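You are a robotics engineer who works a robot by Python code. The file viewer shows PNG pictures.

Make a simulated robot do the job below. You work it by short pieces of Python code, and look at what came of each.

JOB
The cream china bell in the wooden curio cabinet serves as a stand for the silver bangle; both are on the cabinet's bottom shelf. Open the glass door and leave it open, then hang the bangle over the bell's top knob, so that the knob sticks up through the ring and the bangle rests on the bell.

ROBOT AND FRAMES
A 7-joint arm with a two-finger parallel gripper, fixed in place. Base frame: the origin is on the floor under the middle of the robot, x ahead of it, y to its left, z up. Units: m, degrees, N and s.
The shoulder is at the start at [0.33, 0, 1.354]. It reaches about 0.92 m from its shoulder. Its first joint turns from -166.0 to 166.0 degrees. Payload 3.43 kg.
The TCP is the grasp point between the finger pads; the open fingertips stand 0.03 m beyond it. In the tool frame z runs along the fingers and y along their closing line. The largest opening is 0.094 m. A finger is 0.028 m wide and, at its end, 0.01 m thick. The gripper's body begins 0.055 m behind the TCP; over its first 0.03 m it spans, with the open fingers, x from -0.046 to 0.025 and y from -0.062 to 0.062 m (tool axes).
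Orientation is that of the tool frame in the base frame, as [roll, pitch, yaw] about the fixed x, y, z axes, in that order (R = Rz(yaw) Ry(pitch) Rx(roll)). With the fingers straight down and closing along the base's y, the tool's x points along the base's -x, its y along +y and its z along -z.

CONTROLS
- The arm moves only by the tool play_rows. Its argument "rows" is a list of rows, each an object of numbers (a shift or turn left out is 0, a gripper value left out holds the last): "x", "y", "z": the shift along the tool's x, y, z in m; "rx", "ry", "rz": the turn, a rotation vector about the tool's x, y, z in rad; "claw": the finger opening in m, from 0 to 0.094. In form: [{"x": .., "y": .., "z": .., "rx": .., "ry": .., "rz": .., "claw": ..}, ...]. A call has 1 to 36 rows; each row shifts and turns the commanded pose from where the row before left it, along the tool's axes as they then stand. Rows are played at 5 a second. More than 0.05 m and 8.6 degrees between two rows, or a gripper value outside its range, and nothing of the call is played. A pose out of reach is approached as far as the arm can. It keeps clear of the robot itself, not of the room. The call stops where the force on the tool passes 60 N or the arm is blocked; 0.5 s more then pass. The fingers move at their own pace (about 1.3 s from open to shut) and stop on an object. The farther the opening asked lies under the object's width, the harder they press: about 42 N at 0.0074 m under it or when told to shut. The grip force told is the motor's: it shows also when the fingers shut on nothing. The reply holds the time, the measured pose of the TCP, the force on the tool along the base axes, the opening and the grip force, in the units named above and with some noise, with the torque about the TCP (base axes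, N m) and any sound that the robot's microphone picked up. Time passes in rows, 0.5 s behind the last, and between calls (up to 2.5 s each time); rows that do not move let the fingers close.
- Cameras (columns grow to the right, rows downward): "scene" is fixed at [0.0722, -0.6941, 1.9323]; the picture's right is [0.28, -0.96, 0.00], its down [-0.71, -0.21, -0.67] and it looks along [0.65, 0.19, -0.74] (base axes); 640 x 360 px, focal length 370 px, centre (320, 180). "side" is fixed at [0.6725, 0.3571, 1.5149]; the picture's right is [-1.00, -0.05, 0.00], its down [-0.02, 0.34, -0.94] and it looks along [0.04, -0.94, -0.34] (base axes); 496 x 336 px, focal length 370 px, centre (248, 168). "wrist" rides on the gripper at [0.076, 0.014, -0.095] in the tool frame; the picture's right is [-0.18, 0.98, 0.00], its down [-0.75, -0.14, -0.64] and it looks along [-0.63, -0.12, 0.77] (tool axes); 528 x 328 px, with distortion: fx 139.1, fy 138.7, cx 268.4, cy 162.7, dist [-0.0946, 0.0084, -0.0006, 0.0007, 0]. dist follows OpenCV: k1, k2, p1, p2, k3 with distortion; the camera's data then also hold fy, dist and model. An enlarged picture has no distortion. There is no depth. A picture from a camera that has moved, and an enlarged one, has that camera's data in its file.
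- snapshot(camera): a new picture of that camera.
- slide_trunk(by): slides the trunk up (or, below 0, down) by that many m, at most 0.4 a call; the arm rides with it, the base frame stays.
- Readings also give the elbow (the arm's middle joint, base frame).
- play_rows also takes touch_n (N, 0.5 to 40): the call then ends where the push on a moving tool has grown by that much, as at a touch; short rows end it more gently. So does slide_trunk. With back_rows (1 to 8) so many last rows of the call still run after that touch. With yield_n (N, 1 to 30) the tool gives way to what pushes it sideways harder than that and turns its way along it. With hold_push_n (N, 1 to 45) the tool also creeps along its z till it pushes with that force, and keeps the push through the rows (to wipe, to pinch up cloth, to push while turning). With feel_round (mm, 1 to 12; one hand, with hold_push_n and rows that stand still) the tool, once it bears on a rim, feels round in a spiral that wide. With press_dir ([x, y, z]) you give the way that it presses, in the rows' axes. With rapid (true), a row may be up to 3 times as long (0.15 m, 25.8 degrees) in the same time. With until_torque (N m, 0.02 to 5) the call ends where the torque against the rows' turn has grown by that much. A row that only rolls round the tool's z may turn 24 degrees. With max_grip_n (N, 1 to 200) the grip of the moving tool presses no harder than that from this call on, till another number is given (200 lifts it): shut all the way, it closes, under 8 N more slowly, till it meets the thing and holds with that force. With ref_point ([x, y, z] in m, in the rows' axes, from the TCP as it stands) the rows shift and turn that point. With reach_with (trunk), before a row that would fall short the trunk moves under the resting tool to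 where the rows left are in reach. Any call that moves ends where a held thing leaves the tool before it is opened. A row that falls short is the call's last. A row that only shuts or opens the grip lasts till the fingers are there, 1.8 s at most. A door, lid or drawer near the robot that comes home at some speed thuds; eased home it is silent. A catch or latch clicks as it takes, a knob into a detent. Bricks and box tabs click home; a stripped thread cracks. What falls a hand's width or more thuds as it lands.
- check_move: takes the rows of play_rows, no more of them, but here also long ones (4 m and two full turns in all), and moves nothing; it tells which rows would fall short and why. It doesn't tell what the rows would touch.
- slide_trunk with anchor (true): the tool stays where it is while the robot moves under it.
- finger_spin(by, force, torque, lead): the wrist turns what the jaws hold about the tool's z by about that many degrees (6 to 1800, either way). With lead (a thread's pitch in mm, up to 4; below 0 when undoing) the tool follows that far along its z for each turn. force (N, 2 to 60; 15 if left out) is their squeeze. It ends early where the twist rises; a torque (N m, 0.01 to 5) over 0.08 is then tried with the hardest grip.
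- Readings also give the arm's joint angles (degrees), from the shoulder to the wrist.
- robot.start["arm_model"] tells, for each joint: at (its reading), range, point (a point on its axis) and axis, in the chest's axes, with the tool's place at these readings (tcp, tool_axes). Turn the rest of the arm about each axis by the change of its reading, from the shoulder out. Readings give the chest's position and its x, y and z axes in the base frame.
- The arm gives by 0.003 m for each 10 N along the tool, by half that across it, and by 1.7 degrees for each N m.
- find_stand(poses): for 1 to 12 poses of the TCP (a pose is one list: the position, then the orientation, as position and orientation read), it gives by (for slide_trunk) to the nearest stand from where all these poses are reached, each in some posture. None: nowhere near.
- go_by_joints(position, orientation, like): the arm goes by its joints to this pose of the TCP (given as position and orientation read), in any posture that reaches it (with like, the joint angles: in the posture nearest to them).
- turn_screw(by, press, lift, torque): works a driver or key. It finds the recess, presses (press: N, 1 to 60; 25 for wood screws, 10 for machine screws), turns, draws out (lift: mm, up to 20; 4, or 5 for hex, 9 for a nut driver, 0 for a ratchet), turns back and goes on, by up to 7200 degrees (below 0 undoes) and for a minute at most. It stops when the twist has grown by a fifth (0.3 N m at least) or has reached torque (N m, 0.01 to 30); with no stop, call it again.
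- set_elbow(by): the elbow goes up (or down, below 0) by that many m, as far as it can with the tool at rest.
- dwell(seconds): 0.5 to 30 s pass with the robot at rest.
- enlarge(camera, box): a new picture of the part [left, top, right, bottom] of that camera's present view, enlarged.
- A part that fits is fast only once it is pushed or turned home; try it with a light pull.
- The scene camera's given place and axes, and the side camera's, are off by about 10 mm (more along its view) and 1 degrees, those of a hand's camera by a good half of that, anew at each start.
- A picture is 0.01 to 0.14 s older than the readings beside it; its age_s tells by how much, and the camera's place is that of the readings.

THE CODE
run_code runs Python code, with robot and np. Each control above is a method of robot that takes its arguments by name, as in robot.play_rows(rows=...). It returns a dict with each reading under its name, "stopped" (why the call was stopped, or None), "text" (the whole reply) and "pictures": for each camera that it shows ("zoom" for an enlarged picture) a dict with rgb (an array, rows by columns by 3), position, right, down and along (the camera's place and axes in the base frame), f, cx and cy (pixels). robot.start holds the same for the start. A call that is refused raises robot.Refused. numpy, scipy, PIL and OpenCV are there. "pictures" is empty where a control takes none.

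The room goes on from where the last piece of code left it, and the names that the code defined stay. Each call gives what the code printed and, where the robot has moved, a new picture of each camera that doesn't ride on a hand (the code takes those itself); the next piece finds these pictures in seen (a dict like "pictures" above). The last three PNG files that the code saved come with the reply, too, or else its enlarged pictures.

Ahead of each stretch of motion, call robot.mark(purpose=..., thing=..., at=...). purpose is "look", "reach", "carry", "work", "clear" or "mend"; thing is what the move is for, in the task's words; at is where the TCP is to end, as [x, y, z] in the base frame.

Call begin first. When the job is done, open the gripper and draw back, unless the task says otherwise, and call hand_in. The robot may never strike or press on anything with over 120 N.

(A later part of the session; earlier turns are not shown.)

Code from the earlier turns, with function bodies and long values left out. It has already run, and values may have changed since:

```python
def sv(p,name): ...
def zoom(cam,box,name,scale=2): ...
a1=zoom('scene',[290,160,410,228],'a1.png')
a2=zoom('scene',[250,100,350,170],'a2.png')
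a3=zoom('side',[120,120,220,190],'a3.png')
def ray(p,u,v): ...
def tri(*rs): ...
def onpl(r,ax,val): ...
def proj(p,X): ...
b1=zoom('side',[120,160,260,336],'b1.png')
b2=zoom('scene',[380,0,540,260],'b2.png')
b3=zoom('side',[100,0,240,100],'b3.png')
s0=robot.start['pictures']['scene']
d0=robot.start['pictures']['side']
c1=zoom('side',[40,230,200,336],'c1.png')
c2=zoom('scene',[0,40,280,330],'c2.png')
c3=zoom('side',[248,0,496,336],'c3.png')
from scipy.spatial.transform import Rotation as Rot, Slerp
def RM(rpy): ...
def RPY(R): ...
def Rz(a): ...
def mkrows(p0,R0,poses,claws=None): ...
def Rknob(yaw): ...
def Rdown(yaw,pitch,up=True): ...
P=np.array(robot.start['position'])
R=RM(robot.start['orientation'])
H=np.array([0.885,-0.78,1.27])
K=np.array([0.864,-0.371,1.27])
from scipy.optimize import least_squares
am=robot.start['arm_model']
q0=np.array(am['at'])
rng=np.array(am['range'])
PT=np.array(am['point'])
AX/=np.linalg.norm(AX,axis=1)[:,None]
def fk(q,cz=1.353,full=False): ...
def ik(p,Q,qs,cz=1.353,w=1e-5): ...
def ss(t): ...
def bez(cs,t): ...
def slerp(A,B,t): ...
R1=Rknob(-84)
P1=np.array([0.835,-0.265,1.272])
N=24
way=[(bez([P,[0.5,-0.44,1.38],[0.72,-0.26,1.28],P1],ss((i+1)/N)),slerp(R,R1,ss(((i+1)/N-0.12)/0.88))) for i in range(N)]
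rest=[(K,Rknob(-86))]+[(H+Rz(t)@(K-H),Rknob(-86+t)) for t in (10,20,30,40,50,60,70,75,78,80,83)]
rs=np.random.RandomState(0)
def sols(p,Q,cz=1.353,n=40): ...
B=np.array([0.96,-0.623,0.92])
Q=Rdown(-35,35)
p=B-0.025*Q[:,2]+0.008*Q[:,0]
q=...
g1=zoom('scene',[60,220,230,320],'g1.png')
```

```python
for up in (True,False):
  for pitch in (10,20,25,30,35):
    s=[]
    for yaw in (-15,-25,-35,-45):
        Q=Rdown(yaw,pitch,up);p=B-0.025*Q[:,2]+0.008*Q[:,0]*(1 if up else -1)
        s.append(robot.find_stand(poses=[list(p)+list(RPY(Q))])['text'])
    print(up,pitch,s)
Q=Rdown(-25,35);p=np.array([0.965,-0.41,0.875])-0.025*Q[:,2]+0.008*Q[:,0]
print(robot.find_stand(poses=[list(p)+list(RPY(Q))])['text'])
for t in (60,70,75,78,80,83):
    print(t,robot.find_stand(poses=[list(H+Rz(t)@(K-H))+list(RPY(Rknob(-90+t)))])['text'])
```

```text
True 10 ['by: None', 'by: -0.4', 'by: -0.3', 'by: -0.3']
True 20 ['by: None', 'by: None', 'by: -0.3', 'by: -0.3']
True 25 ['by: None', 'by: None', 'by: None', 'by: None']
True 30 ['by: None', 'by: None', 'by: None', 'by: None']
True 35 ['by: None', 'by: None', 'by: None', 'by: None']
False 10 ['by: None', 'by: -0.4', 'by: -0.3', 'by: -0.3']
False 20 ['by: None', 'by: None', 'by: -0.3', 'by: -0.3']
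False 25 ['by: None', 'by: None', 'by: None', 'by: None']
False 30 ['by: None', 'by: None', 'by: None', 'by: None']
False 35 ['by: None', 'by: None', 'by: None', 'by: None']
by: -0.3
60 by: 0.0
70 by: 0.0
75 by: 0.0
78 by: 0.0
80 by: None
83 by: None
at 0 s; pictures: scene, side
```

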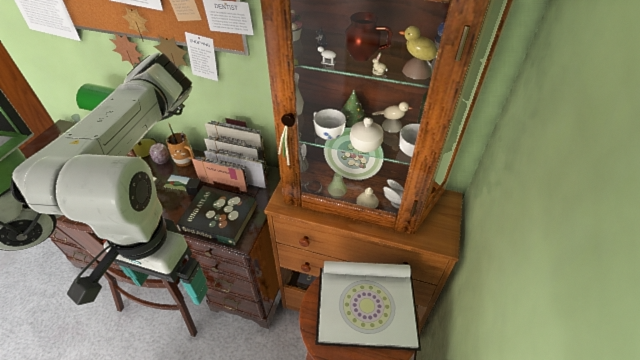

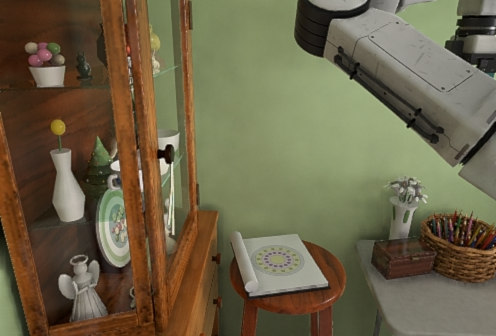

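```python
P1=np.array([0.845,-0.268,1.272]);R1=Rknob(-86)
for seed in ([-30,100,125,110,125,-35,50],[-20,110,140,110,120,-50,50]):
    q,e=ik(P1,R1,np.array(seed,float));q1=q.copy();print('pre',q.round(0),e,fk(q,full=True)[2][3])
    for t in list(range(0,81,5)):
        q,e=ik(H+Rz(t)@(K-H),Rknob(-88+t),q)
        if t%10==0 or t==75:print(t,q.round(0),round(e,4),fk(q,full=True)[2][3].round(2))
    for s in np.linspace(0,1,9):
        p,Q,pts=fk(q0+(q1-q0)*s,full=True);u=(P1-P)/np.linalg.norm(P1-P)
        print('   j',p.round(3),Q[:,2].round(2),round(np.linalg.norm(np.cross(p-P,u)),3))
```

```text
pre [-38.  97. 115. 110. 124. -29.  62.] 1.512106827657877e-06 [0.6424 0.2012 1.3835]
0 [-23.  94. 112.  99. 121. -26.  61.] 0.0 [0.68 0.12 1.37]
10 [-20. 110. 116. 120.  56. -35. 114.] 0.0 [0.67 0.09 1.47]
20 [-10. 118. 117. 131.  26. -55. 132.] 0.0 [0.67 0.03 1.51]
30 [  3. 117. 114. 134.   6. -75. 143.] 0.0 [ 0.66 -0.05  1.51]
40 [ 18. 113. 110. 130.  -8. -93. 150.] 0.0 [ 0.65 -0.14  1.48]
50 [  33.  108.  108.  117.  -16. -106.  156.] 0.0 [ 0.61 -0.23  1.45]
60 [  47.  103.  106.   98.  -18. -112.  161.] 0.0 [ 0.55 -0.29  1.42]
70 [  61.   98.  105.   72.  -17. -112.  167.] 0.0 [ 0.48 -0.34  1.39]
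75 [  70.   94.  104.   53.  -14. -109.  171.] 0.0 [ 0.42 -0.36  1.37]
80 [ 91.  94. 147.  14. -57. -89. 172.] 0.0054 [ 0.3  -0.37  1.35]
   j [ 0.279 -0.383  1.4  ] [ 0. -0. -1.] 0.001
   j [ 0.326 -0.447  1.374] [-0.18 -0.15 -0.97] 0.074
   j [ 0.401 -0.5    1.355] [-0.27 -0.36 -0.89] 0.141
   j [ 0.496 -0.53   1.341] [-0.27 -0.58 -0.77] 0.188
   j [ 0.598 -0.53   1.329] [-0.2  -0.76 -0.62] 0.208
   j [ 0.695 -0.498  1.319] [-0.1  -0.88 -0.46] 0.195
   j [ 0.773 -0.438  1.306] [-0.01 -0.96 -0.3 ] 0.153
   j [ 0.824 -0.359  1.291] [ 0.05 -0.99 -0.14] 0.085
   j [ 0.845 -0.268  1.272] [ 0.07 -1.   -0.  ] 0.0
pre [-31. 112. 128. 112. 103. -44.  73.] 2.794778197841697e-06 [0.6496 0.154  1.4681]
0 [-17. 107. 126. 101. 100. -40.  72.] 0.0 [0.68 0.08 1.44]
10 [-15. 117. 125. 121.  58. -44. 106.] 0.0 [0.67 0.06 1.5 ]
20 [ -5. 123. 124. 131.  28. -60. 124.] 0.0 [ 0.65 -0.    1.54]
30 [  8. 122. 120. 134.   5. -77. 136.] 0.0 [ 0.65 -0.08  1.54]
40 [ 22. 118. 116. 129. -11. -93. 144.] 0.0 [ 0.63 -0.16  1.51]
50 [  36.  112.  113.  116.  -20. -104.  150.] 0.0 [ 0.59 -0.23  1.48]
60 [  49.  107.  111.   97.  -24. -110.  156.] 0.0 [ 0.54 -0.3   1.45]
70 [  63.  101.  110.   71.  -23. -110.  164.] 0.0 [ 0.47 -0.34  1.41]
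75 [  71.   97.  109.   52.  -21. -107.  169.] 0.0 [ 0.42 -0.36  1.38]
80 [ 91.  94. 147.  14. -57. -89. 172.] 0.0054 [ 0.3  -0.37  1.35]
   j [ 0.279 -0.383  1.4  ] [ 0. -0. -1.] 0.001
   j [ 0.313 -0.441  1.368] [-0.19 -0.11 -0.97] 0.069
   j [ 0.375 -0.494  1.342] [-0.3 -0.3 -0.9] 0.134
   j [ 0.46  -0.528  1.322] [-0.33 -0.51 -0.79] 0.184
   j [ 0.558 -0.535  1.307] [-0.28 -0.7  -0.65] 0.208
   j [ 0.657 -0.51   1.296] [-0.18 -0.85 -0.5 ] 0.201
   j [ 0.744 -0.453  1.287] [-0.08 -0.94 -0.33] 0.161
   j [ 0.808 -0.37   1.279] [ 0.01 -0.99 -0.16] 0.092
   j [ 0.845 -0.268  1.272] [ 0.07 -1.   -0.  ] 0.0
at 0 s; pictures: none, as the robot has not moved
```

```python
P1=np.array([0.80,-0.27,1.275]);R1=Rknob(-76)
q1,e=ik(P1,R1,np.array([-35,110,128,118,90,-40,85.]));print(q1.round(0),e)
u=(P1-P)/np.linalg.norm(P1-P)
dev=[]
for s in np.linspace(0,1,13):
    p,Q,pts=fk(q0+(q1-q0)*s,full=True);dev.append((p[0],np.linalg.norm(np.cross(p-P,u))))
print(np.max(dev,axis=0))
assert np.max(dev,axis=0)[0]<0.805
robot.mark(purpose='reach',thing='glass door knob',at=[float(x) for x in P1])
r=robot.go_by_joints(position=[float(x) for x in P1],orientation=[float(x) for x in RPY(R1)],like=[float(x) for x in q1])
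print(r['text'])
w1=robot.snapshot(camera='wrist')['pictures']['wrist'];sv(w1,'w1.png')
```

```text
[-33. 117. 124. 128.  71. -43. 100.] 2.5230577001528347e-06
[0.8    0.1632]
t: 3.9
position: [0.7992, -0.2701, 1.2747]
orientation: [-89.8, 0.2, -165.9]
wrist_force: [-0.1, 0.0, -0.1]
wrist_torque: [-0.01, 0.0, 0.0]
finger_gap: 0.094
finger_force: 0.1
joint angles: [-34.2, 115.0, 121.1, 128.3, 71.3, -40.3, 102.2]
elbow: [0.6329, 0.1654, 1.4936]
trunk travel left (down, up): [-0.549, 0.061]
chest position: [0.3301, 0.0005, 1.3547]
chest axes: [[1.0, 0.0, -0.0002], [0.0, 1.0, 0.0], [0.0002, 0.0, 1.0]]
at 4 s; pictures: scene, side, w1.png
```

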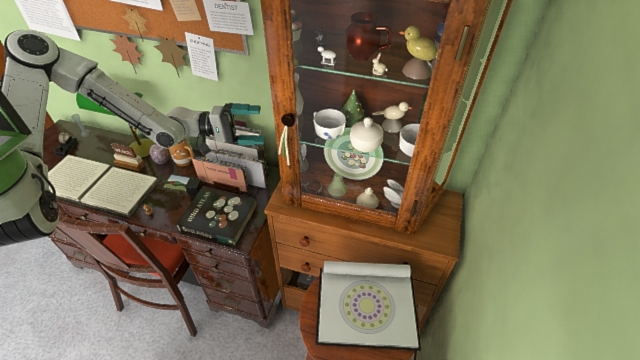

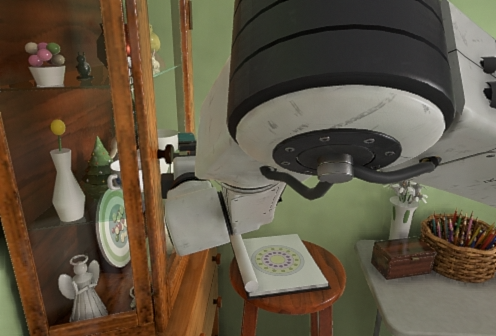

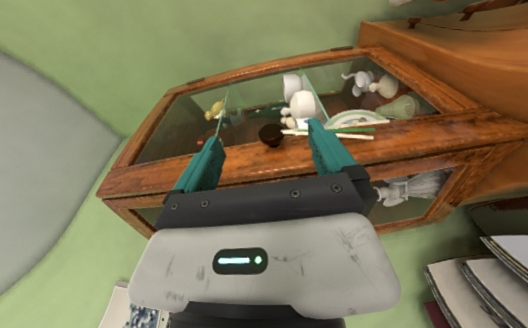

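```python
r1=r
e1=zoom('wrist',[180,90,390,200],'e1.png')
e2=zoom('scene',[200,95,310,170],'e2.png')
e3=zoom('wrist',[300,30,460,150],'e3.png')
print({k:v for k,v in e1.items() if k!='rgb'})
print({k:v for k,v in e3.items() if k!='rgb'})
Pm=np.array(r['position']);Rm=RM(r['orientation'])
for sy in (1,-1):
    for sx in (1,-1):
        X=Pm+Rm@[sx*0.014,sy*0.047,0.03];print(sx,sy,proj(e1,X),proj(e2,X),proj(g1,P+R@[sx*0.014,sy*0.047,0.03]))
print(proj(e1,[0.8584,-0.3715,1.2695]))
```

```text
e1.png 636.0 434.2 420.8
e2.png 3547.0 1264.0 816.0
e3.png 548.8 -44.0 707.0
{'position': array([ 0.7015, -0.1964,  1.2589]), 'right': array([ 0.1825,  0.0422, -0.9823]), 'down': array([0.5744, 0.8063, 0.1414]), 'along': array([ 0.798 , -0.59  ,  0.1229]), 'f': 636.0, 'cx': 434.2, 'cy': 420.8, 'age_s': 0.027}
{'position': array([ 0.7015, -0.1964,  1.2589]), 'right': array([ 0.1825,  0.0422, -0.9823]), 'down': array([0.5744, 0.8063, 0.1414]), 'along': array([ 0.798 , -0.59  ,  0.1229]), 'f': 548.8, 'cx': -44.0, 'cy': 707.0, 'age_s': 0.027}
1 1 [640.5131 240.1398] [683.33   424.3196] [631.9049 455.6699]
-1 1 [638.0473 351.1582] [696.9239 363.0287] [701.7143 349.6082]
1 -1 [213.9177 313.0469] [641.3174 170.8642] [1000.9284  565.1017]
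-1 -1 [258.4753 408.3972] [656.6302 110.0629] [1061.7851  452.7064]
[464.1784 283.6447]
at 4 s; pictures: e1.png, e2.png, e3.png
```

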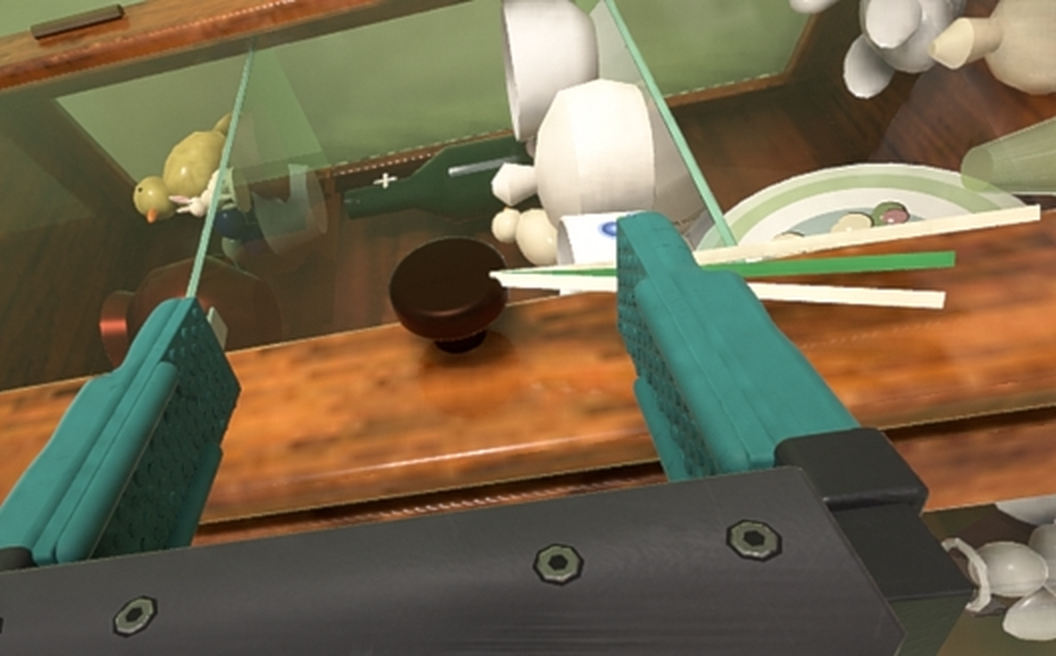

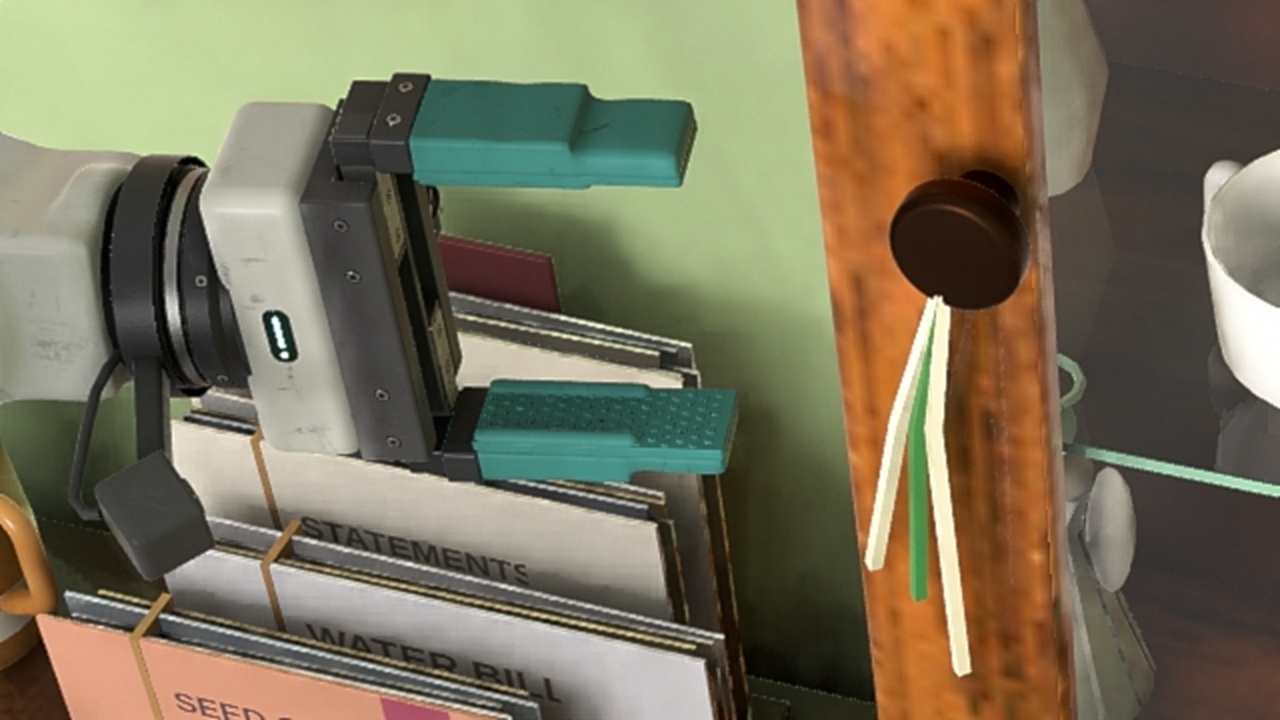

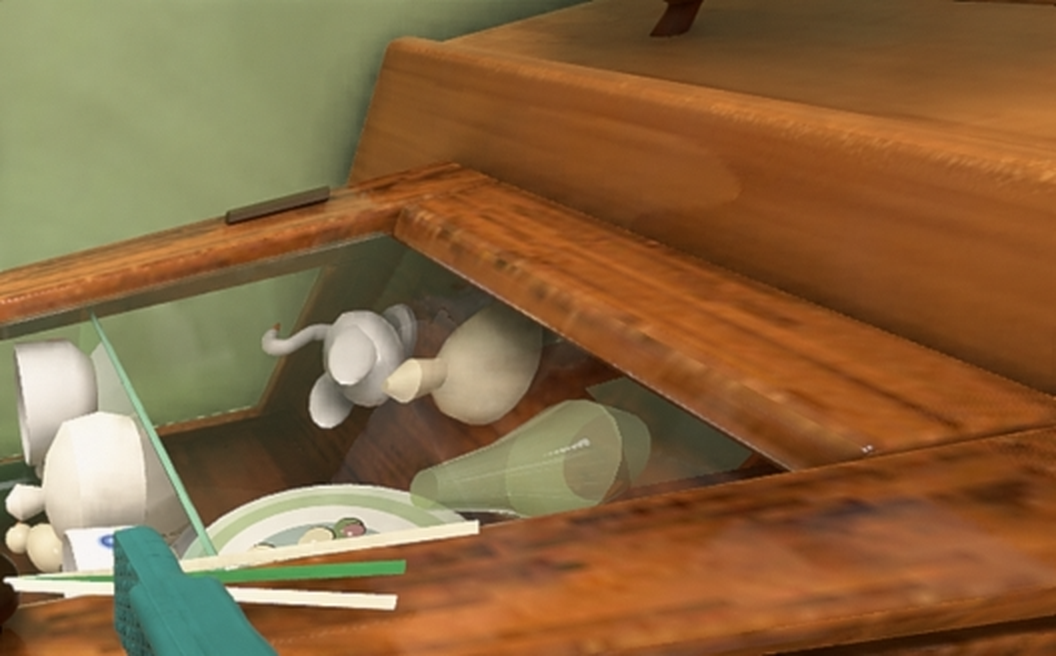

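```python
def tag(p,cam,r=None):
    p['cam']=cam
    if r is not None: p['P']=np.array(r['position']);p['R']=RM(r['orientation'])
    return p
for p in (a1,a2,b2,c2,g1,s0): tag(p,'scene',robot.start)
for p in (a3,b1,b3,c1,c3,d0): tag(p,'side',robot.start)
tag(e1,'wrist',r1);tag(e3,'wrist',r1);tag(e2,'scene',r1)
CAL={c:np.zeros(6) for c in ('scene','side','wrist')}
def cor(p,cal=None):
    c=(cal or CAL)[p['cam']];M=np.c_[p['right'],p['down'],p['along']]
    M2=M@Rot.from_rotvec(c[3:]).as_matrix();q={k:v for k,v in p.items()}
    q['position']=p['position']+M@c[:3];q['right'],q['down'],q['along']=M2.T;return q
known=[(e2,[.013,.047,.03],724,446),(e2,[-.013,.047,.03],738,390),(e2,[.013,-.047,.03],682,186),(g1,[.013,.047,.03],612,477),
(e1,[.013,.047,.03],617,222),(e1,[-.013,.047,.03],617,330),(e1,[.013,-.047,.03],195,298),(e1,[-.013,-.047,.03],240,388)]
toolpts={'s1':[(e1,754,540),(e2,393,442),(g1,445,309)],'s2':[(e1,558,564),(e2,382,395),(g1,522,332)],'s3':[(e1,135,615),(e2,352,276),(g1,716,393)],'s4':[(e2,340,226),(g1,799,419)]}
W={k:list(v) for k,v in pts.items() if k in('hingeU top','hingeU bot','hingeL top','hingeL bot','chest FR','tassel end','rabbit ear','duck eye','rail R top','door BL')}
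W['hingeU top'].append((e1,34,32));W['hingeU bot'].append((e1,122,11));W['hingeL top'].append((e3,227,217));W['hingeL bot'].append((e3,328,193))
W['chest FR'].append((e3,392,40));W['tassel end'].append((e1,1040,213));W['rabbit ear'].append((e1,170,198));W['rail R top'].append((e3,401,213))
W['knob']=[(a2,516,224),(a3,522,328),(e1,447,277)]
W['tassel top']=[(a2,497,267),(a3,520,405),(e1,491,275)]
W['bell top']=[(a1,845,300),(e3,385,387)]
W['bell neck']=[(a1,834,372),(c1,777,58),(e3,438,373)]
W['vase top']=[(a1,513,152),(e3,427,487)]
W['sugar top']=[(b2,527,329),(e1,495,185)]
W['tassel g']=[(a2,477,592),(e1,955,259)];W['tassel w']=[(a2,428,558),(e1,944,300)]
def BA():
    names=list(W);tn=list(toolpts)
    X0=[tri(*[ray(cor(p),u,v) for p,u,v in W[n]])[0] for n in names]
    x0=np.r_[np.concatenate([CAL[c] for c in CAL]),np.concatenate(X0),np.tile([0.025,0,-0.06],len(tn))]
    def un(x):
        cal={c:x[6*i:6*i+6] for i,c in enumerate(CAL)};A=x[18:].reshape(-1,3)
        return cal,dict(zip(names,A[:len(names)])),dict(zip(tn,A[len(names):]))
    def sg(p): return p['f']*(0.004 if p['cam']=='wrist' else 0.0013)
    def f(x):
        cal,X,T=un(x);o=[]
        for p,t,u,v in known:o+=list((proj(cor(p,cal),p['P']+p['R']@t)-[u,v])/sg(p)/1.3)
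        for n in tn:
            for p,u,v in toolpts[n]:o+=list((proj(cor(p,cal),p['P']+p['R']@T[n])-[u,v])/sg(p))
        for n in names:
            for p,u,v in W[n]:o+=list((proj(cor(p,cal),X[n])-[u,v])/sg(p))
        for n in ('hingeU bot','hingeL top','hingeL bot'):o+=list((X[n]-X['hingeU top'])[:2]/0.001)
        for c in cal:
            k=0.55 if c=='wrist' else 1;o+=list(cal[c][:3]/(np.array([.007,.007,.012])*k))+list(cal[c][3:]/(0.012*k))
        return np.array(o)
    s=least_squares(f,x0,loss='soft_l1',x_scale=0.01);cal,X,T=un(s.x);CAL.update(cal)
    print('rms',np.sqrt(np.mean(s.fun**2)),np.abs(s.fun).max());print(cal)
    return X,T
X,T=BA()
for k in X:print(k,X[k])
print(T)
```

```text
Traceback (most recent call last):
  File "code13", line 17, in <module>
    W={k:list(v) for k,v in pts.items() if k in('hingeU top','hingeU bot','hingeL top','hingeL bot','chest FR','tassel end','rabbit ear','duck eye','rail R top','door BL')}
                            ^^^^^^^^^
AttributeError: 'numpy.ndarray' object has no attribute 'items'. Did you mean: 'item'?
at 4 s; pictures: none, as the robot has not moved
```

```python
W={'hingeU top':[(b2,802,71),(b3,630,7),(e1,34,32)],
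'hingeU bot':[(b2,775,167),(b3,638,199),(e1,122,11)],
'hingeL top':[(b2,662,556),(b1,526,90),(e3,227,217)],
'hingeL bot':[(b2,650,597),(b1,528,172),(e3,328,193)],
'door BL':[(b2,296,566),(b1,402,657)],
'chest FR':[(b2,779,718),(b1,604,195),(e3,392,40)],
'tassel end':[(a2,523,670),(b1,432,286),(e1,1040,213)],
'rail R top':[(a1,1135,580),(b1,505,232),(e3,398,226)],
'rabbit ear':[(b2,561,147),(b3,392,329),(e1,170,198)],
'duck eye':[(b2,641,95),(b3,366,182)]}
W['knob']=[(a2,516,224),(a3,522,328),(e1,447,277)]
W['tassel top']=[(a2,497,267),(a3,520,405),(e1,491,275)]
W['bell top']=[(a1,845,300),(e3,385,387)]
W['bell neck']=[(a1,834,372),(c1,777,58),(e3,438,373)]
W['vase top']=[(a1,513,152),(e3,427,487)]
W['sugar top']=[(b2,527,329),(e1,495,185)]
W['tassel g']=[(a2,477,592),(e1,955,259)];W['tassel w']=[(a2,428,558),(e1,944,300)]
W['roll near']=[(c2,805,566),(b1,733,482)];W['roll far']=[(c2,1018,574),(b1,670,288)]
W['book c2']=[(s0,417,346),(b1,906,283)]
def BA():
    names=list(W);tn=list(toolpts)
    X0=[tri(*[ray(cor(p),u,v) for p,u,v in W[n]])[0] for n in names]
    x0=np.r_[np.concatenate([CAL[c] for c in CAL]),np.concatenate(X0),np.tile([0.025,0,-0.06],len(tn))]
    def un(x):
        cal={c:x[6*i:6*i+6] for i,c in enumerate(CAL)};A=x[18:].reshape(-1,3)
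        return cal,dict(zip(names,A[:len(names)])),dict(zip(tn,A[len(names):]))
    def sg(p): return p['f']*(0.004 if p['cam']=='wrist' else 0.0013)
    def f(x):
        cal,X,T=un(x);o=[];cache={}
        def C(p):
            if id(p) not in cache:cache[id(p)]=cor(p,cal)
            return cache[id(p)]
        for p,t,u,v in known:o+=list((proj(C(p),p['P']+p['R']@t)-[u,v])/sg(p)/1.3)
        for n in tn:
            for p,u,v in toolpts[n]:o+=list((proj(C(p),p['P']+p['R']@T[n])-[u,v])/sg(p))
        for n in names:
            for p,u,v in W[n]:o+=list((proj(C(p),X[n])-[u,v])/sg(p))
        for n in ('hingeU bot','hingeL top','hingeL bot'):o+=list((X[n]-X['hingeU top'])[:2]/0.001)
        for c in cal:
            k=0.55 if c=='wrist' else 1;o+=list(cal[c][:3]/(np.array([.007,.007,.012])*k))+list(cal[c][3:]/(0.012*k))
        return np.array(o)
    s=least_squares(f,x0,loss='soft_l1',x_scale=0.01,max_nfev=60);cal,X,T=un(s.x);CAL.update(cal)
    print('rms',np.sqrt(np.mean(s.fun**2)),np.abs(s.fun).max());print(cal)
    return X,T
X,T=BA()
for k in X:print(k,X[k])
print(T)
```

```text
rms 0.5020194180265042 1.659550307626173
{'scene': array([ 0.0013,  0.0073,  0.0195,  0.0171, -0.0125, -0.0089]), 'side': array([ 0.0054,  0.0035,  0.0063, -0.0082,  0.0091, -0.0063]), 'wrist': array([ 0.0044,  0.004 , -0.0017, -0.0056,  0.001 ,  0.01  ])}
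hingeU top [ 0.8747 -0.7591  1.5834]
hingeU bot [ 0.8747 -0.7592  1.5084]
hingeL top [ 0.8744 -0.7593  1.0356]
hingeL bot [ 0.875  -0.7592  0.9587]
door BL [ 0.8793 -0.3066  0.8541]
chest FR [ 0.8308 -0.9377  0.8454]
tassel end [ 0.8563 -0.3464  1.089 ]
rail R top [ 0.8906 -0.7103  0.9249]
rabbit ear [ 0.9343 -0.5836  1.4653]
duck eye [ 0.9564 -0.6429  1.5137]
knob [ 0.8495 -0.3588  1.27  ]
tassel top [ 0.8484 -0.3534  1.2549]
bell top [ 0.951  -0.6008  0.9608]
bell neck [ 0.9489 -0.6008  0.9267]
vase top [ 0.9533 -0.4862  0.9905]
sugar top [ 0.9628 -0.5675  1.2435]
tassel g [ 0.8562 -0.3336  1.1192]
tassel w [ 0.8561 -0.3185  1.1295]
roll near [ 0.6849 -0.5186  0.8237]
roll far [ 0.753  -0.791   0.8261]
book c2 [ 0.5287 -0.8444  0.8073]
{'s1': array([ 0.0242,  0.039 , -0.0627]), 's2': array([ 0.0242,  0.0215, -0.0627]), 's3': array([ 0.0241, -0.0213, -0.0624]), 's4': array([ 0.0247, -0.0398, -0.0631])}
at 4 s; pictures: none, as the robot has not moved
```

```python
H=np.array([0.8747,-0.759,1.27]);KN=np.array([0.8545,-0.3588,1.270])
def doorpose(t,rel=-89):
    Q=Rknob(rel+t);return H+Rz(t)@(KN-H)-0.014*Q[:,2],Q
Pc,Rc=P1.copy(),R1.copy()
G,RG=doorpose(0)
pre=G-0.05*RG[:,2]
app=[(bez([Pc,Pc+[0.035,0,-0.004],pre-0.02*RG[:,2],pre],t),slerp(Rc,RG,ss(t))) for t in np.linspace(0,1,6)[1:]]
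sw=[doorpose(t) for t in list(range(0,76,5))+[78,80,82,84,86,88]]
print(robot.check_move(rows=mkrows(Pc,Rc,app+sw))['text'])
q=np.array(r['joint angles'])
for i,(p,Q) in enumerate(app+sw):
    q,e=ik(p,Q,q);print(i+1,p,q.round(0),round(e,4))
```

```text
would fall short: row 24, 25, 26, 27 (row 24: joint 7 at its end (1 is at the shoulder); short by 0.003 m and 1.0 degrees; no clear posture reaches the last pose from here; it does with the tool turned by [0.0, 0.0, -30.0] degrees about the base axes; with reach_with the robot looks for a place from which the rows are in reach)
1 [ 0.819  -0.2707  1.2729] [-33. 114. 122. 124.  78. -39.  96.] 0.0
2 [ 0.8338 -0.273   1.2715] [-32. 113. 125. 119.  88. -41.  86.] 0.0
3 [ 0.8445 -0.2774  1.2706] [-29. 113. 128. 113.  97. -44.  77.] 0.0
4 [ 0.8511 -0.2846  1.2701] [-26. 112. 131. 109. 103. -47.  71.] 0.0
5 [ 0.8534 -0.2948  1.27  ] [-25. 112. 131. 107. 105. -48.  69.] 0.0
6 [ 0.8543 -0.3448  1.27  ] [-19. 110. 129. 104. 100. -44.  72.] 0.0
7 [ 0.8182 -0.3482  1.27  ] [-20. 114. 127. 116.  81. -42.  89.] 0.0
8 [ 0.7826 -0.3546  1.27  ] [-18. 119. 127. 124.  62. -46. 104.] 0.0
9 [ 0.7477 -0.3642  1.27  ] [-14. 123. 126. 131.  45. -54. 115.] 0.0
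10 [ 0.7138 -0.3768  1.27  ] [ -9. 124. 124. 136.  31. -61. 124.] 0.0
11 [ 0.6811 -0.3922  1.27  ] [ -3. 124. 122. 139.  19. -70. 131.] 0.0
12 [ 0.6499 -0.4105  1.27  ] [  4. 123. 119. 140.   7. -79. 136.] 0.0
13 [ 0.6204 -0.4314  1.27  ] [ 12. 120. 116. 138.  -2. -88. 141.] 0.0
14 [ 0.5928 -0.4548  1.27  ] [ 20. 117. 114. 135. -10. -96. 144.] 0.0
15 [ 0.5674 -0.4806  1.27  ] [  27.  114.  112.  129.  -15. -103.  147.] 0.0
16 [ 0.5443 -0.5084  1.27  ] [  34.  111.  111.  122.  -19. -109.  150.] 0.0
17 [ 0.5237 -0.5382  1.27  ] [  41.  109.  110.  113.  -22. -112.  153.] 0.0
18 [ 0.5058 -0.5696  1.27  ] [  47.  106.  109.  103.  -23. -115.  156.] 0.0
19 [ 0.4907 -0.6025  1.27  ] [  54.  105.  110.   92.  -25. -115.  158.] 0.0
20 [ 0.4785 -0.6365  1.27  ] [  61.  102.  110.   78.  -24. -115.  162.] 0.0
21 [ 0.4693 -0.6715  1.27  ] [  69.   98.  109.   62.  -22. -112.  166.] 0.0
22 [ 0.4653 -0.6929  1.27  ] [  74.   96.  108.   49.  -20. -109.  170.] 0.0
23 [ 0.4632 -0.7072  1.27  ] [  79.   94.  108.   37.  -19. -106.  172.] 0.0
24 [ 0.4617 -0.7216  1.27  ] [ 92.  94. 147.  14. -57. -92. 172.] 0.0034
25 [ 0.4606 -0.736   1.27  ] [ 93.  93. 146.  12. -56. -91. 172.] 0.0181
26 [ 0.4601 -0.7505  1.27  ] [ 92.  93. 134.  12. -44. -91. 172.] 0.0328
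27 [ 0.46  -0.765  1.27 ] [ 91.  92. 124.  12. -34. -91. 172.] 0.0475
at 4 s; pictures: scene, side
```

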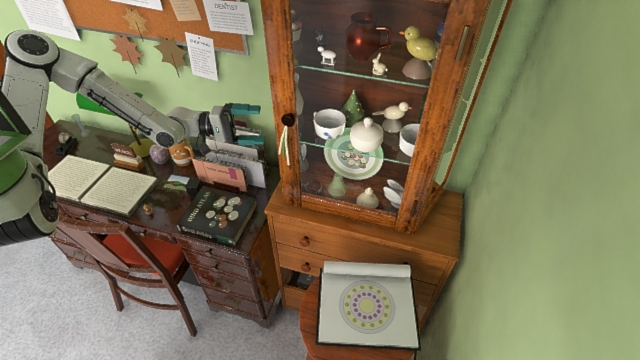

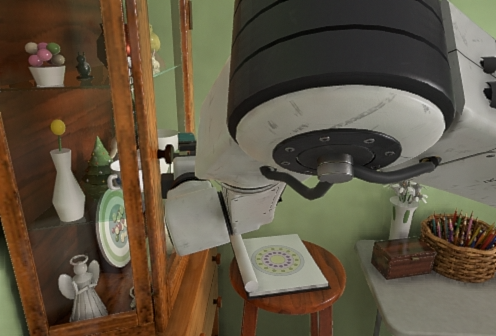

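```python
def fl(v): return [float(x) for x in v]
def play(poses,claws=None,**kw):
    global Pc,Rc,r
    r=robot.play_rows(rows=mkrows(Pc,Rc,poses,claws),**kw);print(r['text'])
    if r['stopped'] or 'yield_n' in kw or np.linalg.norm(np.array(r['position'])-poses[-1][0])>0.004: Pc,Rc=np.array(r['position']),RM(r['orientation'])
    else: Pc,Rc=np.array(poses[-1][0]),poses[-1][1]
    return r
robot.mark(purpose='reach',thing='glass door knob',at=fl(G))
play(app,[0.07]*len(app))
if not r['stopped']:
    play([(pre+(G-pre)*t,RG) for t in (0.33,0.66,1)],touch_n=6)
f1=tag(zoom('wrist',[180,90,390,220],'f1.png'),'wrist',r)
f2=tag(zoom('scene',[220,90,330,165],'f2.png'),'scene',r)
f3=tag(zoom('side',[120,120,220,190],'f3.png'),'side',r)
```

```text
t: 5.4
position: [0.8532, -0.2931, 1.2702]
orientation: [-90.2, 0.0, -179.0]
wrist_force: [0.6, 0.3, 0.3]
wrist_torque: [0.03, -0.03, 0.03]
finger_gap: 0.0698
finger_force: 0.0
joint angles: [-28.5, 106.5, 124.7, 106.2, 111.7, -41.1, 66.2]
elbow: [0.6631, 0.1453, 1.4385]
joints allow a turn about the tool's z of: [140.0, -240.0]
trunk travel left (down, up): [-0.549, 0.061]
chest position: [0.3287, 0.0002, 1.3522]
chest axes: [[1.0, 0.0001, -0.0002], [-0.0001, 1.0, -0.0001], [0.0002, 0.0001, 1.0]]
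t: 6.8
position: [0.8532, -0.3105, 1.2703]
orientation: [-90.3, 0.0, -179.0]
wrist_force: [-1.1, 1.6, -1.0]
wrist_torque: [0.05, 0.06, -0.03]
finger_gap: 0.0699
finger_force: 0.6
joint angles: [-27.1, 105.9, 123.7, 105.7, 110.7, -39.4, 66.8]
elbow: [0.6652, 0.1356, 1.4372]
joints allow a turn about the tool's z of: [140.0, -240.0]
trunk travel left (down, up): [-0.548, 0.062]
chest position: [0.3287, -0.0001, 1.3522]
chest axes: [[1.0, -0.0002, -0.0002], [0.0002, 1.0, 0.0], [0.0002, 0.0, 1.0]]
stopped in row 2: the force on the tool changed by as much as was asked; the commanded pose now lies on the row's line, as far along as the tool got
f1.png 629.6 435.0 368.4
f2.png 3547.0 1072.0 864.0
f3.png 3547.0 1244.8 460.8
at 7 s; pictures: scene, side, f1.png, f2.png, f3.png
```

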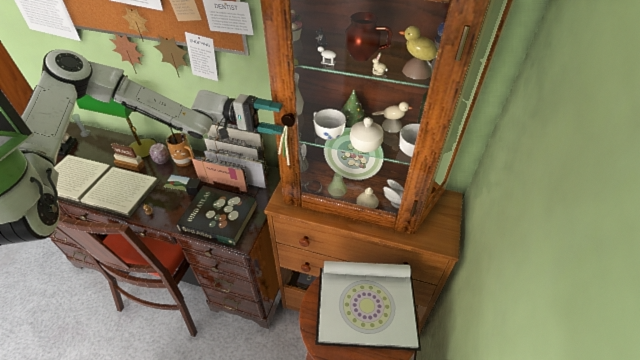

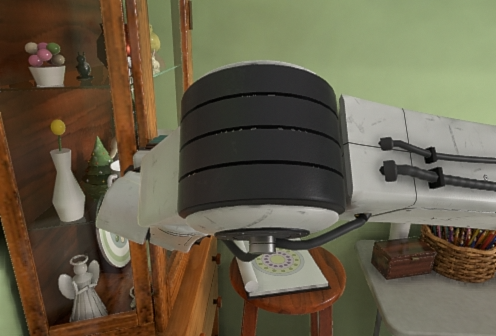

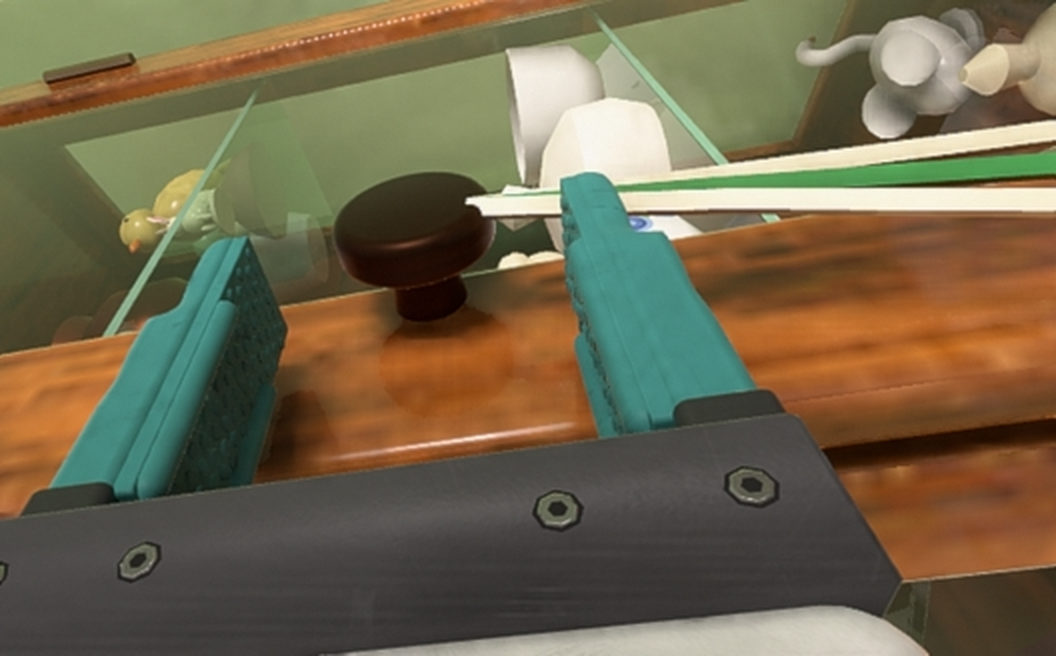

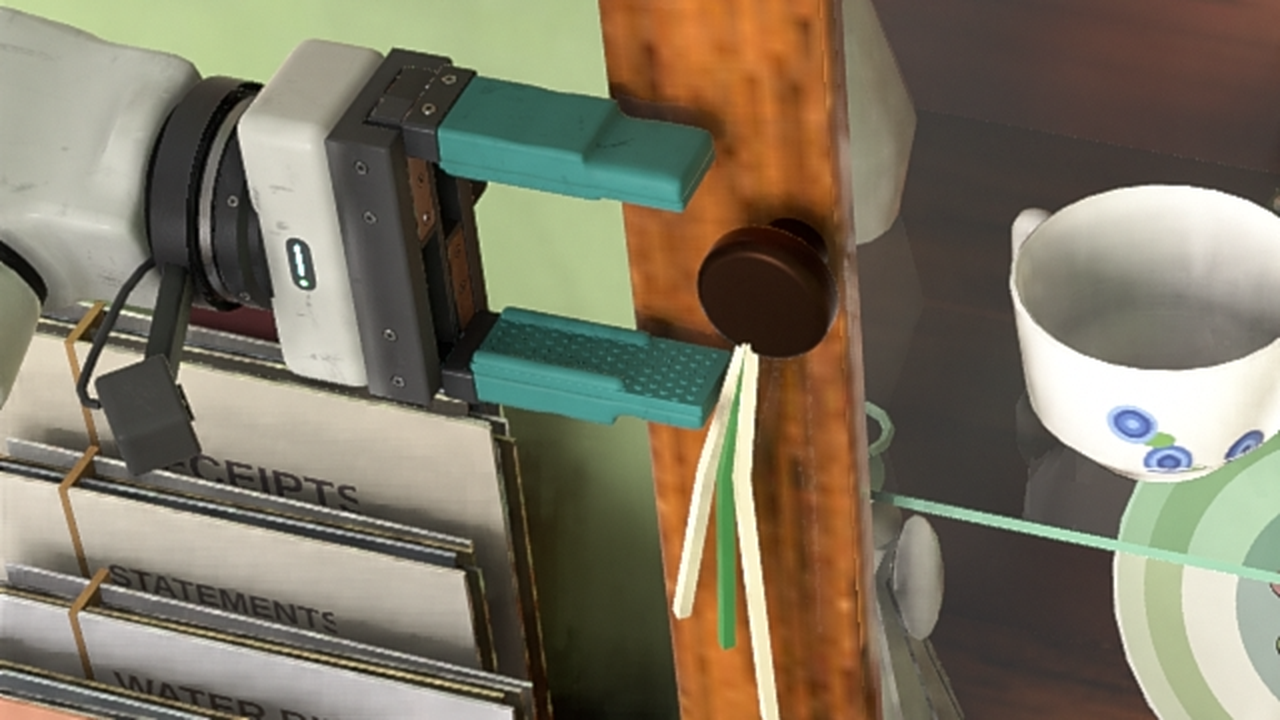

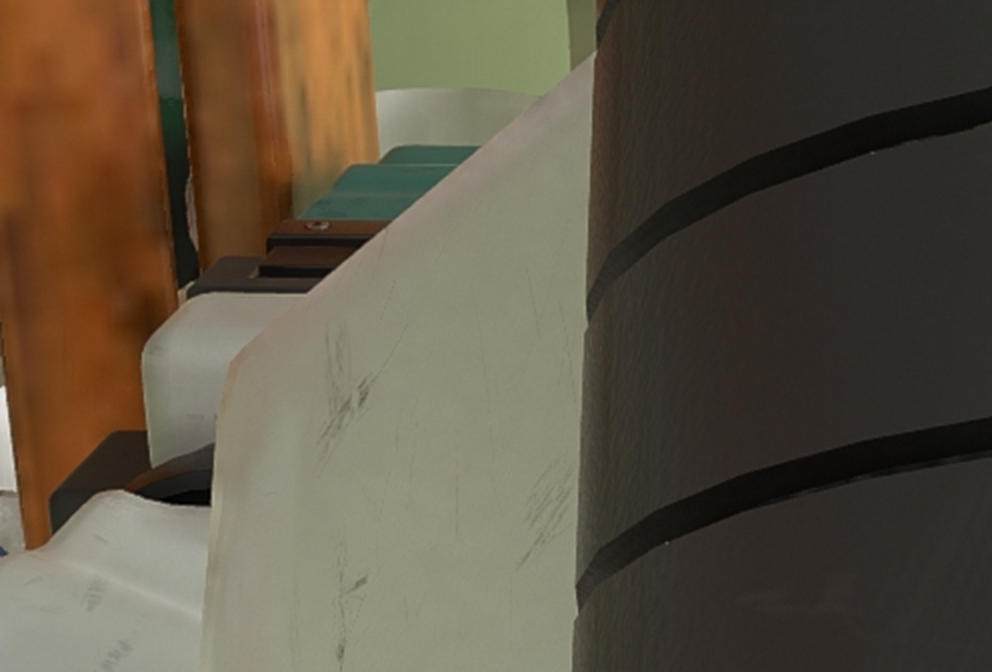

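```python
def Rgrip(phi,a):
    ph,aa=np.radians([phi,a]);t=np.array([0,-np.cos(ph),-np.sin(ph)]);n=np.array([0,np.sin(ph),-np.cos(ph)])
    z=t*np.cos(aa)+np.array([1.,0,0])*np.sin(aa);return np.c_[np.cross(n,z),n,z]
def armpts(q,cz=1.353):
    Rr=np.eye(3);t=np.zeros(3);c=np.array([0.3304,-0.0006,cz]);J=[];A=[]
    for i in range(7):
        J.append(Rr@PT[i]+t+c);A.append(Rr@AX[i])
        Ri=Rot.from_rotvec(AX[i]*np.radians(q[i]-q0[i])).as_matrix();t=t+Rr@(PT[i]-Ri@PT[i]);Rr=Rr@Ri
    p=Rr@np.array(am['tcp'])+t+c;Q=Rr@np.array(am['tool_axes']).T
    fe=J[4]+0.2237*A[4];o={}
    seg=lambda a,b,rad:[(a+(b-a)*s,rad) for s in np.linspace(0,1,10)]
    o['upper']=seg(J[1],J[3],0.07);o['fore']=seg(J[4]-0.08*A[4],fe,0.045);o['wrist']=seg(fe,J[5],0.05)+seg(J[5],p-0.11*Q[:,2],0.045)
    o['body']=[(p+Q@[x,y,z],0) for x in(-.046,.025) for y in np.linspace(-.062,.062,7) for z in(-.055,-.1)]
    o['cam']=[(p+Q@[.085,.016,-.107],0.028)]
    return o
def boxd(X,lo,hi): return np.linalg.norm(np.maximum(np.maximum(np.array(lo)-X,X-np.array(hi)),0))
def doorclear(q,t,cz=1.353):
    return {k:round(min(boxd(Rz(-t)@(x-[H[0],H[1],0]),[0.003,-.01,.854],[.028,.455,1.70])-rad for x,rad in v),3).item() for k,v in armpts(q,cz).items()}
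KN=np.array([0.8555,-0.3588,1.270])
def gp(t,phi,a,off=0.019):
    Q=Rz(t)@Rgrip(phi,a);return H+Rz(t)@(KN-H)-off*Q[:,2],Q
for phi,a in ((65,30),(70,40)):
    q=np.array(r['joint angles']);G,RG=gp(0,phi,a);print(phi,a)
    for s in np.linspace(0,1,10): q,e=ik(Pc+(G-Pc)*s,slerp(Rc,RG,s),q)
    for t in range(0,71,5):
        q,e=ik(*gp(t,phi,a),q)
        if t%10==0 or t>50:print(t,q.round(0),round(e,3),doorclear(q,t))
W['knob'].append((f1,415,212));W['tassel top'].append((f1,467,202));W['bell top'].append((f1,964,75));W['hingeU top'].append((f1,45,78));W['hingeU bot'].append((f1,133,59))
known+=[(f2,[.013,.035,.03],701,404),(f2,[-.013,.035,.03],731,350),(f2,[.013,-.035,.03],683,210)]
for n,uv in zip(('s1','s2','s3','s4'),((398,381),(390,335),(370,217),(361,168))): toolpts[n].append((f2,*uv))
X,T=BA()
for k in ('knob','tassel top','hingeU top','bell top','door BL','roll near'):print(k,X[k])
```

```text
65 30
0 [-14. 119. 105. 113. 108.  49.  61.] 0.0 {'upper': 0.344, 'fore': 0.143, 'wrist': 0.042, 'body': 0.019, 'cam': 0.131}
10 [-11. 123. 104. 122. 111.  60.  39.] 0.0 {'upper': 0.295, 'fore': 0.136, 'wrist': 0.042, 'body': 0.019, 'cam': 0.131}
20 [ -1. 124. 103. 126. 107.  73.  22.] 0.0 {'upper': 0.24, 'fore': 0.119, 'wrist': 0.042, 'body': 0.019, 'cam': 0.131}
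30 [ 12. 124. 103. 124.  99.  84.   8.] 0.0 {'upper': 0.186, 'fore': 0.09, 'wrist': 0.042, 'body': 0.019, 'cam': 0.131}
40 [ 26. 123. 105. 115.  90.  93.  -2.] 0.0 {'upper': 0.149, 'fore': 0.062, 'wrist': 0.042, 'body': 0.019, 'cam': 0.131}
50 [ 41. 119. 108.  99.  84. 101.  -9.] 0.0 {'upper': 0.133, 'fore': 0.042, 'wrist': 0.042, 'body': 0.019, 'cam': 0.131}
55 [ 48. 116. 110.  89.  83. 105. -10.] 0.0 {'upper': 0.13, 'fore': 0.035, 'wrist': 0.042, 'body': 0.019, 'cam': 0.131}
60 [ 55. 113. 111.  76.  82. 109. -10.] 0.0 {'upper': 0.131, 'fore': 0.032, 'wrist': 0.042, 'body': 0.019, 'cam': 0.131}
65 [ 65. 109. 114.  59.  84. 112.  -7.] 0.0 {'upper': 0.135, 'fore': 0.036, 'wrist': 0.042, 'body': 0.019, 'cam': 0.131}
70 [ 81. 100. 118.  23.  90. 114.   8.] 0.005 {'upper': 0.162, 'fore': 0.062, 'wrist': 0.037, 'body': 0.015, 'cam': 0.127}
70 40
0 [ -8. 124. 124. 109.  -4. -30. 172.] 0.137 {'upper': 0.32, 'fore': 0.116, 'wrist': 0.035, 'body': 0.01, 'cam': 0.109}
10 [  7. 124. 121. 120. -35. -72. 172.] 0.141 {'upper': 0.214, 'fore': 0.147, 'wrist': 0.086, 'body': 0.059, 'cam': 0.155}
20 [ 17. 124. 115. 118. -57. -87. 172.] 0.124 {'upper': 0.158, 'fore': 0.107, 'wrist': 0.095, 'body': 0.062, 'cam': 0.166}
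30 [ 26. 124. 113. 109. -73. -94. 172.] 0.103 {'upper': 0.124, 'fore': 0.065, 'wrist': 0.085, 'body': 0.048, 'cam': 0.159}
40 [ 37. 124. 116.  97. -85. -98. 172.] 0.087 {'upper': 0.109, 'fore': 0.033, 'wrist': 0.068, 'body': 0.03, 'cam': 0.146}
50 [  46.  117.  113.   80.  -90. -107.  172.] 0.08 {'upper': 0.11, 'fore': -0.001, 'wrist': 0.052, 'body': 0.012, 'cam': 0.132}
55 [  50.  114.  111.   70.  -90. -111.  172.] 0.079 {'upper': 0.117, 'fore': -0.014, 'wrist': 0.042, 'body': 0.003, 'cam': 0.124}
60 [  55.  111.  110.   61.  -90. -113.  172.] 0.082 {'upper': 0.13, 'fore': -0.019, 'wrist': 0.031, 'body': 0.0, 'cam': 0.114}
65 [  60.  109.  111.   51.  -90. -113.  172.] 0.089 {'upper': 0.147, 'fore': -0.026, 'wrist': 0.018, 'body': 0.0, 'cam': 0.102}
70 [  64.  107.  111.   42.  -90. -113.  172.] 0.1 {'upper': 0.169, 'fore': -0.029, 'wrist': 0.002, 'body': 0.0, 'cam': 0.086}
rms 0.5734308157570428 2.1729470105413164
{'scene': array([ 0.0023,  0.0063,  0.0171,  0.016 , -0.0124, -0.0097]), 'side': array([ 0.0066,  0.001 ,  0.0031, -0.0113,  0.0064, -0.0076]), 'wrist': array([ 0.004 ,  0.0035, -0.002 , -0.0095,  0.0035,  0.0131])}
knob [ 0.8517 -0.3593  1.2698]
tassel top [ 0.85   -0.3536  1.2553]
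hingeU top [ 0.8776 -0.7607  1.5839]
bell top [ 0.9544 -0.6021  0.9575]
door BL [ 0.8812 -0.3067  0.8506]
roll near [ 0.6861 -0.5197  0.8203]
at 7 s; pictures: none, as the robot has not moved
```

```python
H=np.array([0.8768,-0.760,1.27]);KN=np.array([0.857,-0.359,1.270])
PH,AA=66,31
qn=np.array(r['joint angles']);cz=r['chest position'][2]
qn,_=ik(Pc,Rc,qn,cz)
preP,preR=gp(0,PH,AA,0.058)
qp,e=ik(preP,preR,np.array([-20,112,105,110,112,47,61.]),cz);print(qn.round(0),qp.round(0),e)
tass=[np.array([0.850,-0.350,1.255])+s*np.array([0.002,0.016,-0.055]) for s in np.linspace(0,2,20)]
def tassd(p,Q,gap): return min(boxd(Q.T@(x-p),[-.014,gap/2,-.05],[.014,gap/2+.011,.03]) for x in tass)
def fingd(p,Q,gap,t=0): return min(boxd(Rz(-t)@(p+Q@[-.014,y*(gap/2+.005),z]-[H[0],H[1],0]),[0.003,-.01,.854],[.028,.455,1.70]) for y in(-1,1) for z in np.linspace(-.05,.03,9))
N=16;way=[]
for i in range(1,N+1):
    s=0.5*ss(i/N)+0.5*i/N
    q=qn+(qp-qn)*s;p,Q=fk(q,cz)
    p=KN-Q[:,2]*(0.0485+0.0095*s+0.012*np.sin(np.pi*s**0.6))+np.array([-0.003,0,0])*(1-s)+np.array([-0.008,0,0])*np.sin(np.pi*s)
    way.append((p,Q))
q=qn.copy()
G,RG=gp(0,PH,AA)
for p,Q in way+[(G,RG)]:
    q,e=ik(p,Q,q,cz);print(p,q.round(0),round(tassd(p,Q,.07),3),round(fingd(p,Q,.07),3),doorclear(q,0,cz))
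print('closed',tassd(G,RG,.04))
print(robot.check_move(rows=mkrows(Pc,Rc,way+[gp(t,PH,AA) for t in range(0,71,5)]))['text'])
```

```text
[-27. 106. 124. 106. 111. -39.  67.] [-18. 121.  99. 117. 105.  53.  62.] 5.328717087562778e-07
[ 0.8517 -0.3052  1.2727] [-28. 108. 124. 107. 110. -38.  66.] 0.009 0.013 {'upper': 0.425, 'fore': 0.179, 'wrist': 0.069, 'body': 0.053, 'cam': 0.128}
[ 0.8498 -0.3022  1.2761] [-28. 111. 124. 109. 110. -35.  66.] 0.014 0.014 {'upper': 0.428, 'fore': 0.184, 'wrist': 0.072, 'body': 0.053, 'cam': 0.132}
[ 0.8475 -0.3003  1.2803] [-29. 113. 123. 111. 109. -32.  66.] 0.02 0.016 {'upper': 0.43, 'fore': 0.187, 'wrist': 0.074, 'body': 0.051, 'cam': 0.136}
[ 0.8448 -0.2994  1.2851] [-29. 117. 123. 112. 107. -28.  65.] 0.026 0.018 {'upper': 0.431, 'fore': 0.188, 'wrist': 0.075, 'body': 0.047, 'cam': 0.139}
[ 0.842  -0.2998  1.2903] [-29. 120. 122. 114. 106. -24.  65.] 0.03 0.019 {'upper': 0.431, 'fore': 0.188, 'wrist': 0.074, 'body': 0.041, 'cam': 0.141}
[ 0.8392 -0.3012  1.2955] [-29. 124. 121. 116. 104. -19.  64.] 0.034 0.021 {'upper': 0.428, 'fore': 0.187, 'wrist': 0.073, 'body': 0.034, 'cam': 0.142}
[ 0.8364 -0.3038  1.3004] [-30. 124. 118. 116. 110. -11.  58.] 0.037 0.023 {'upper': 0.433, 'fore': 0.184, 'wrist': 0.07, 'body': 0.026, 'cam': 0.143}
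[ 0.834  -0.3073  1.3048] [-30. 124. 117. 115. 134.  -6.  36.] 0.039 0.024 {'upper': 0.434, 'fore': 0.18, 'wrist': 0.066, 'body': 0.021, 'cam': 0.143}
[ 0.832  -0.3114  1.3084] [-30. 124. 107. 118.  90.  10.  76.] 0.04 0.025 {'upper': 0.432, 'fore': 0.172, 'wrist': 0.063, 'body': 0.021, 'cam': 0.143}
[ 0.8304 -0.3159  1.3113] [-29. 124. 105. 119.  96.  17.  70.] 0.041 0.025 {'upper': 0.426, 'fore': 0.17, 'wrist': 0.06, 'body': 0.025, 'cam': 0.144}
[ 0.8292 -0.3206  1.3134] [-27. 124. 103. 119.  99.  25.  67.] 0.041 0.025 {'upper': 0.417, 'fore': 0.167, 'wrist': 0.058, 'body': 0.028, 'cam': 0.145}
[ 0.8283 -0.3251  1.3147] [-25. 124. 102. 118. 100.  32.  65.] 0.041 0.026 {'upper': 0.406, 'fore': 0.166, 'wrist': 0.057, 'body': 0.031, 'cam': 0.146}
[ 0.8278 -0.3294  1.3155] [-23. 124. 102. 118. 102.  38.  64.] 0.04 0.025 {'upper': 0.395, 'fore': 0.165, 'wrist': 0.058, 'body': 0.034, 'cam': 0.148}
[ 0.8275 -0.3332  1.3157] [-21. 124. 102. 118. 103.  43.  62.] 0.04 0.025 {'upper': 0.384, 'fore': 0.166, 'wrist': 0.06, 'body': 0.037, 'cam': 0.149}
[ 0.8273 -0.3363  1.3156] [-19. 124. 102. 117. 104.  47.  61.] 0.039 0.025 {'upper': 0.374, 'fore': 0.167, 'wrist': 0.062, 'body': 0.039, 'cam': 0.151}
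[ 0.8271 -0.3388  1.3154] [-17. 124. 102. 117. 104.  50.  61.] 0.039 0.025 {'upper': 0.366, 'fore': 0.169, 'wrist': 0.064, 'body': 0.042, 'cam': 0.153}
[ 0.8472 -0.3524  1.2849] [-14. 120. 106. 113. 108.  50.  60.] 0.012 0.005 {'upper': 0.343, 'fore': 0.146, 'wrist': 0.044, 'body': 0.021, 'cam': 0.133}
closed 0.0017836472675583845
would fall short: row 8, 9, 10, 11, 12, 13, 14, 15, 24 (row 8: the arm would meet the robot's body; short by 0.007 m and 6.0 degrees; no clear posture reaches the last pose from here; it does with the tool turned by [-20.0, -12.0, -19.0] degrees about the base axes; with reach_with the robot looks for a place from which the rows are in reach)
at 7 s; pictures: scene, side
```

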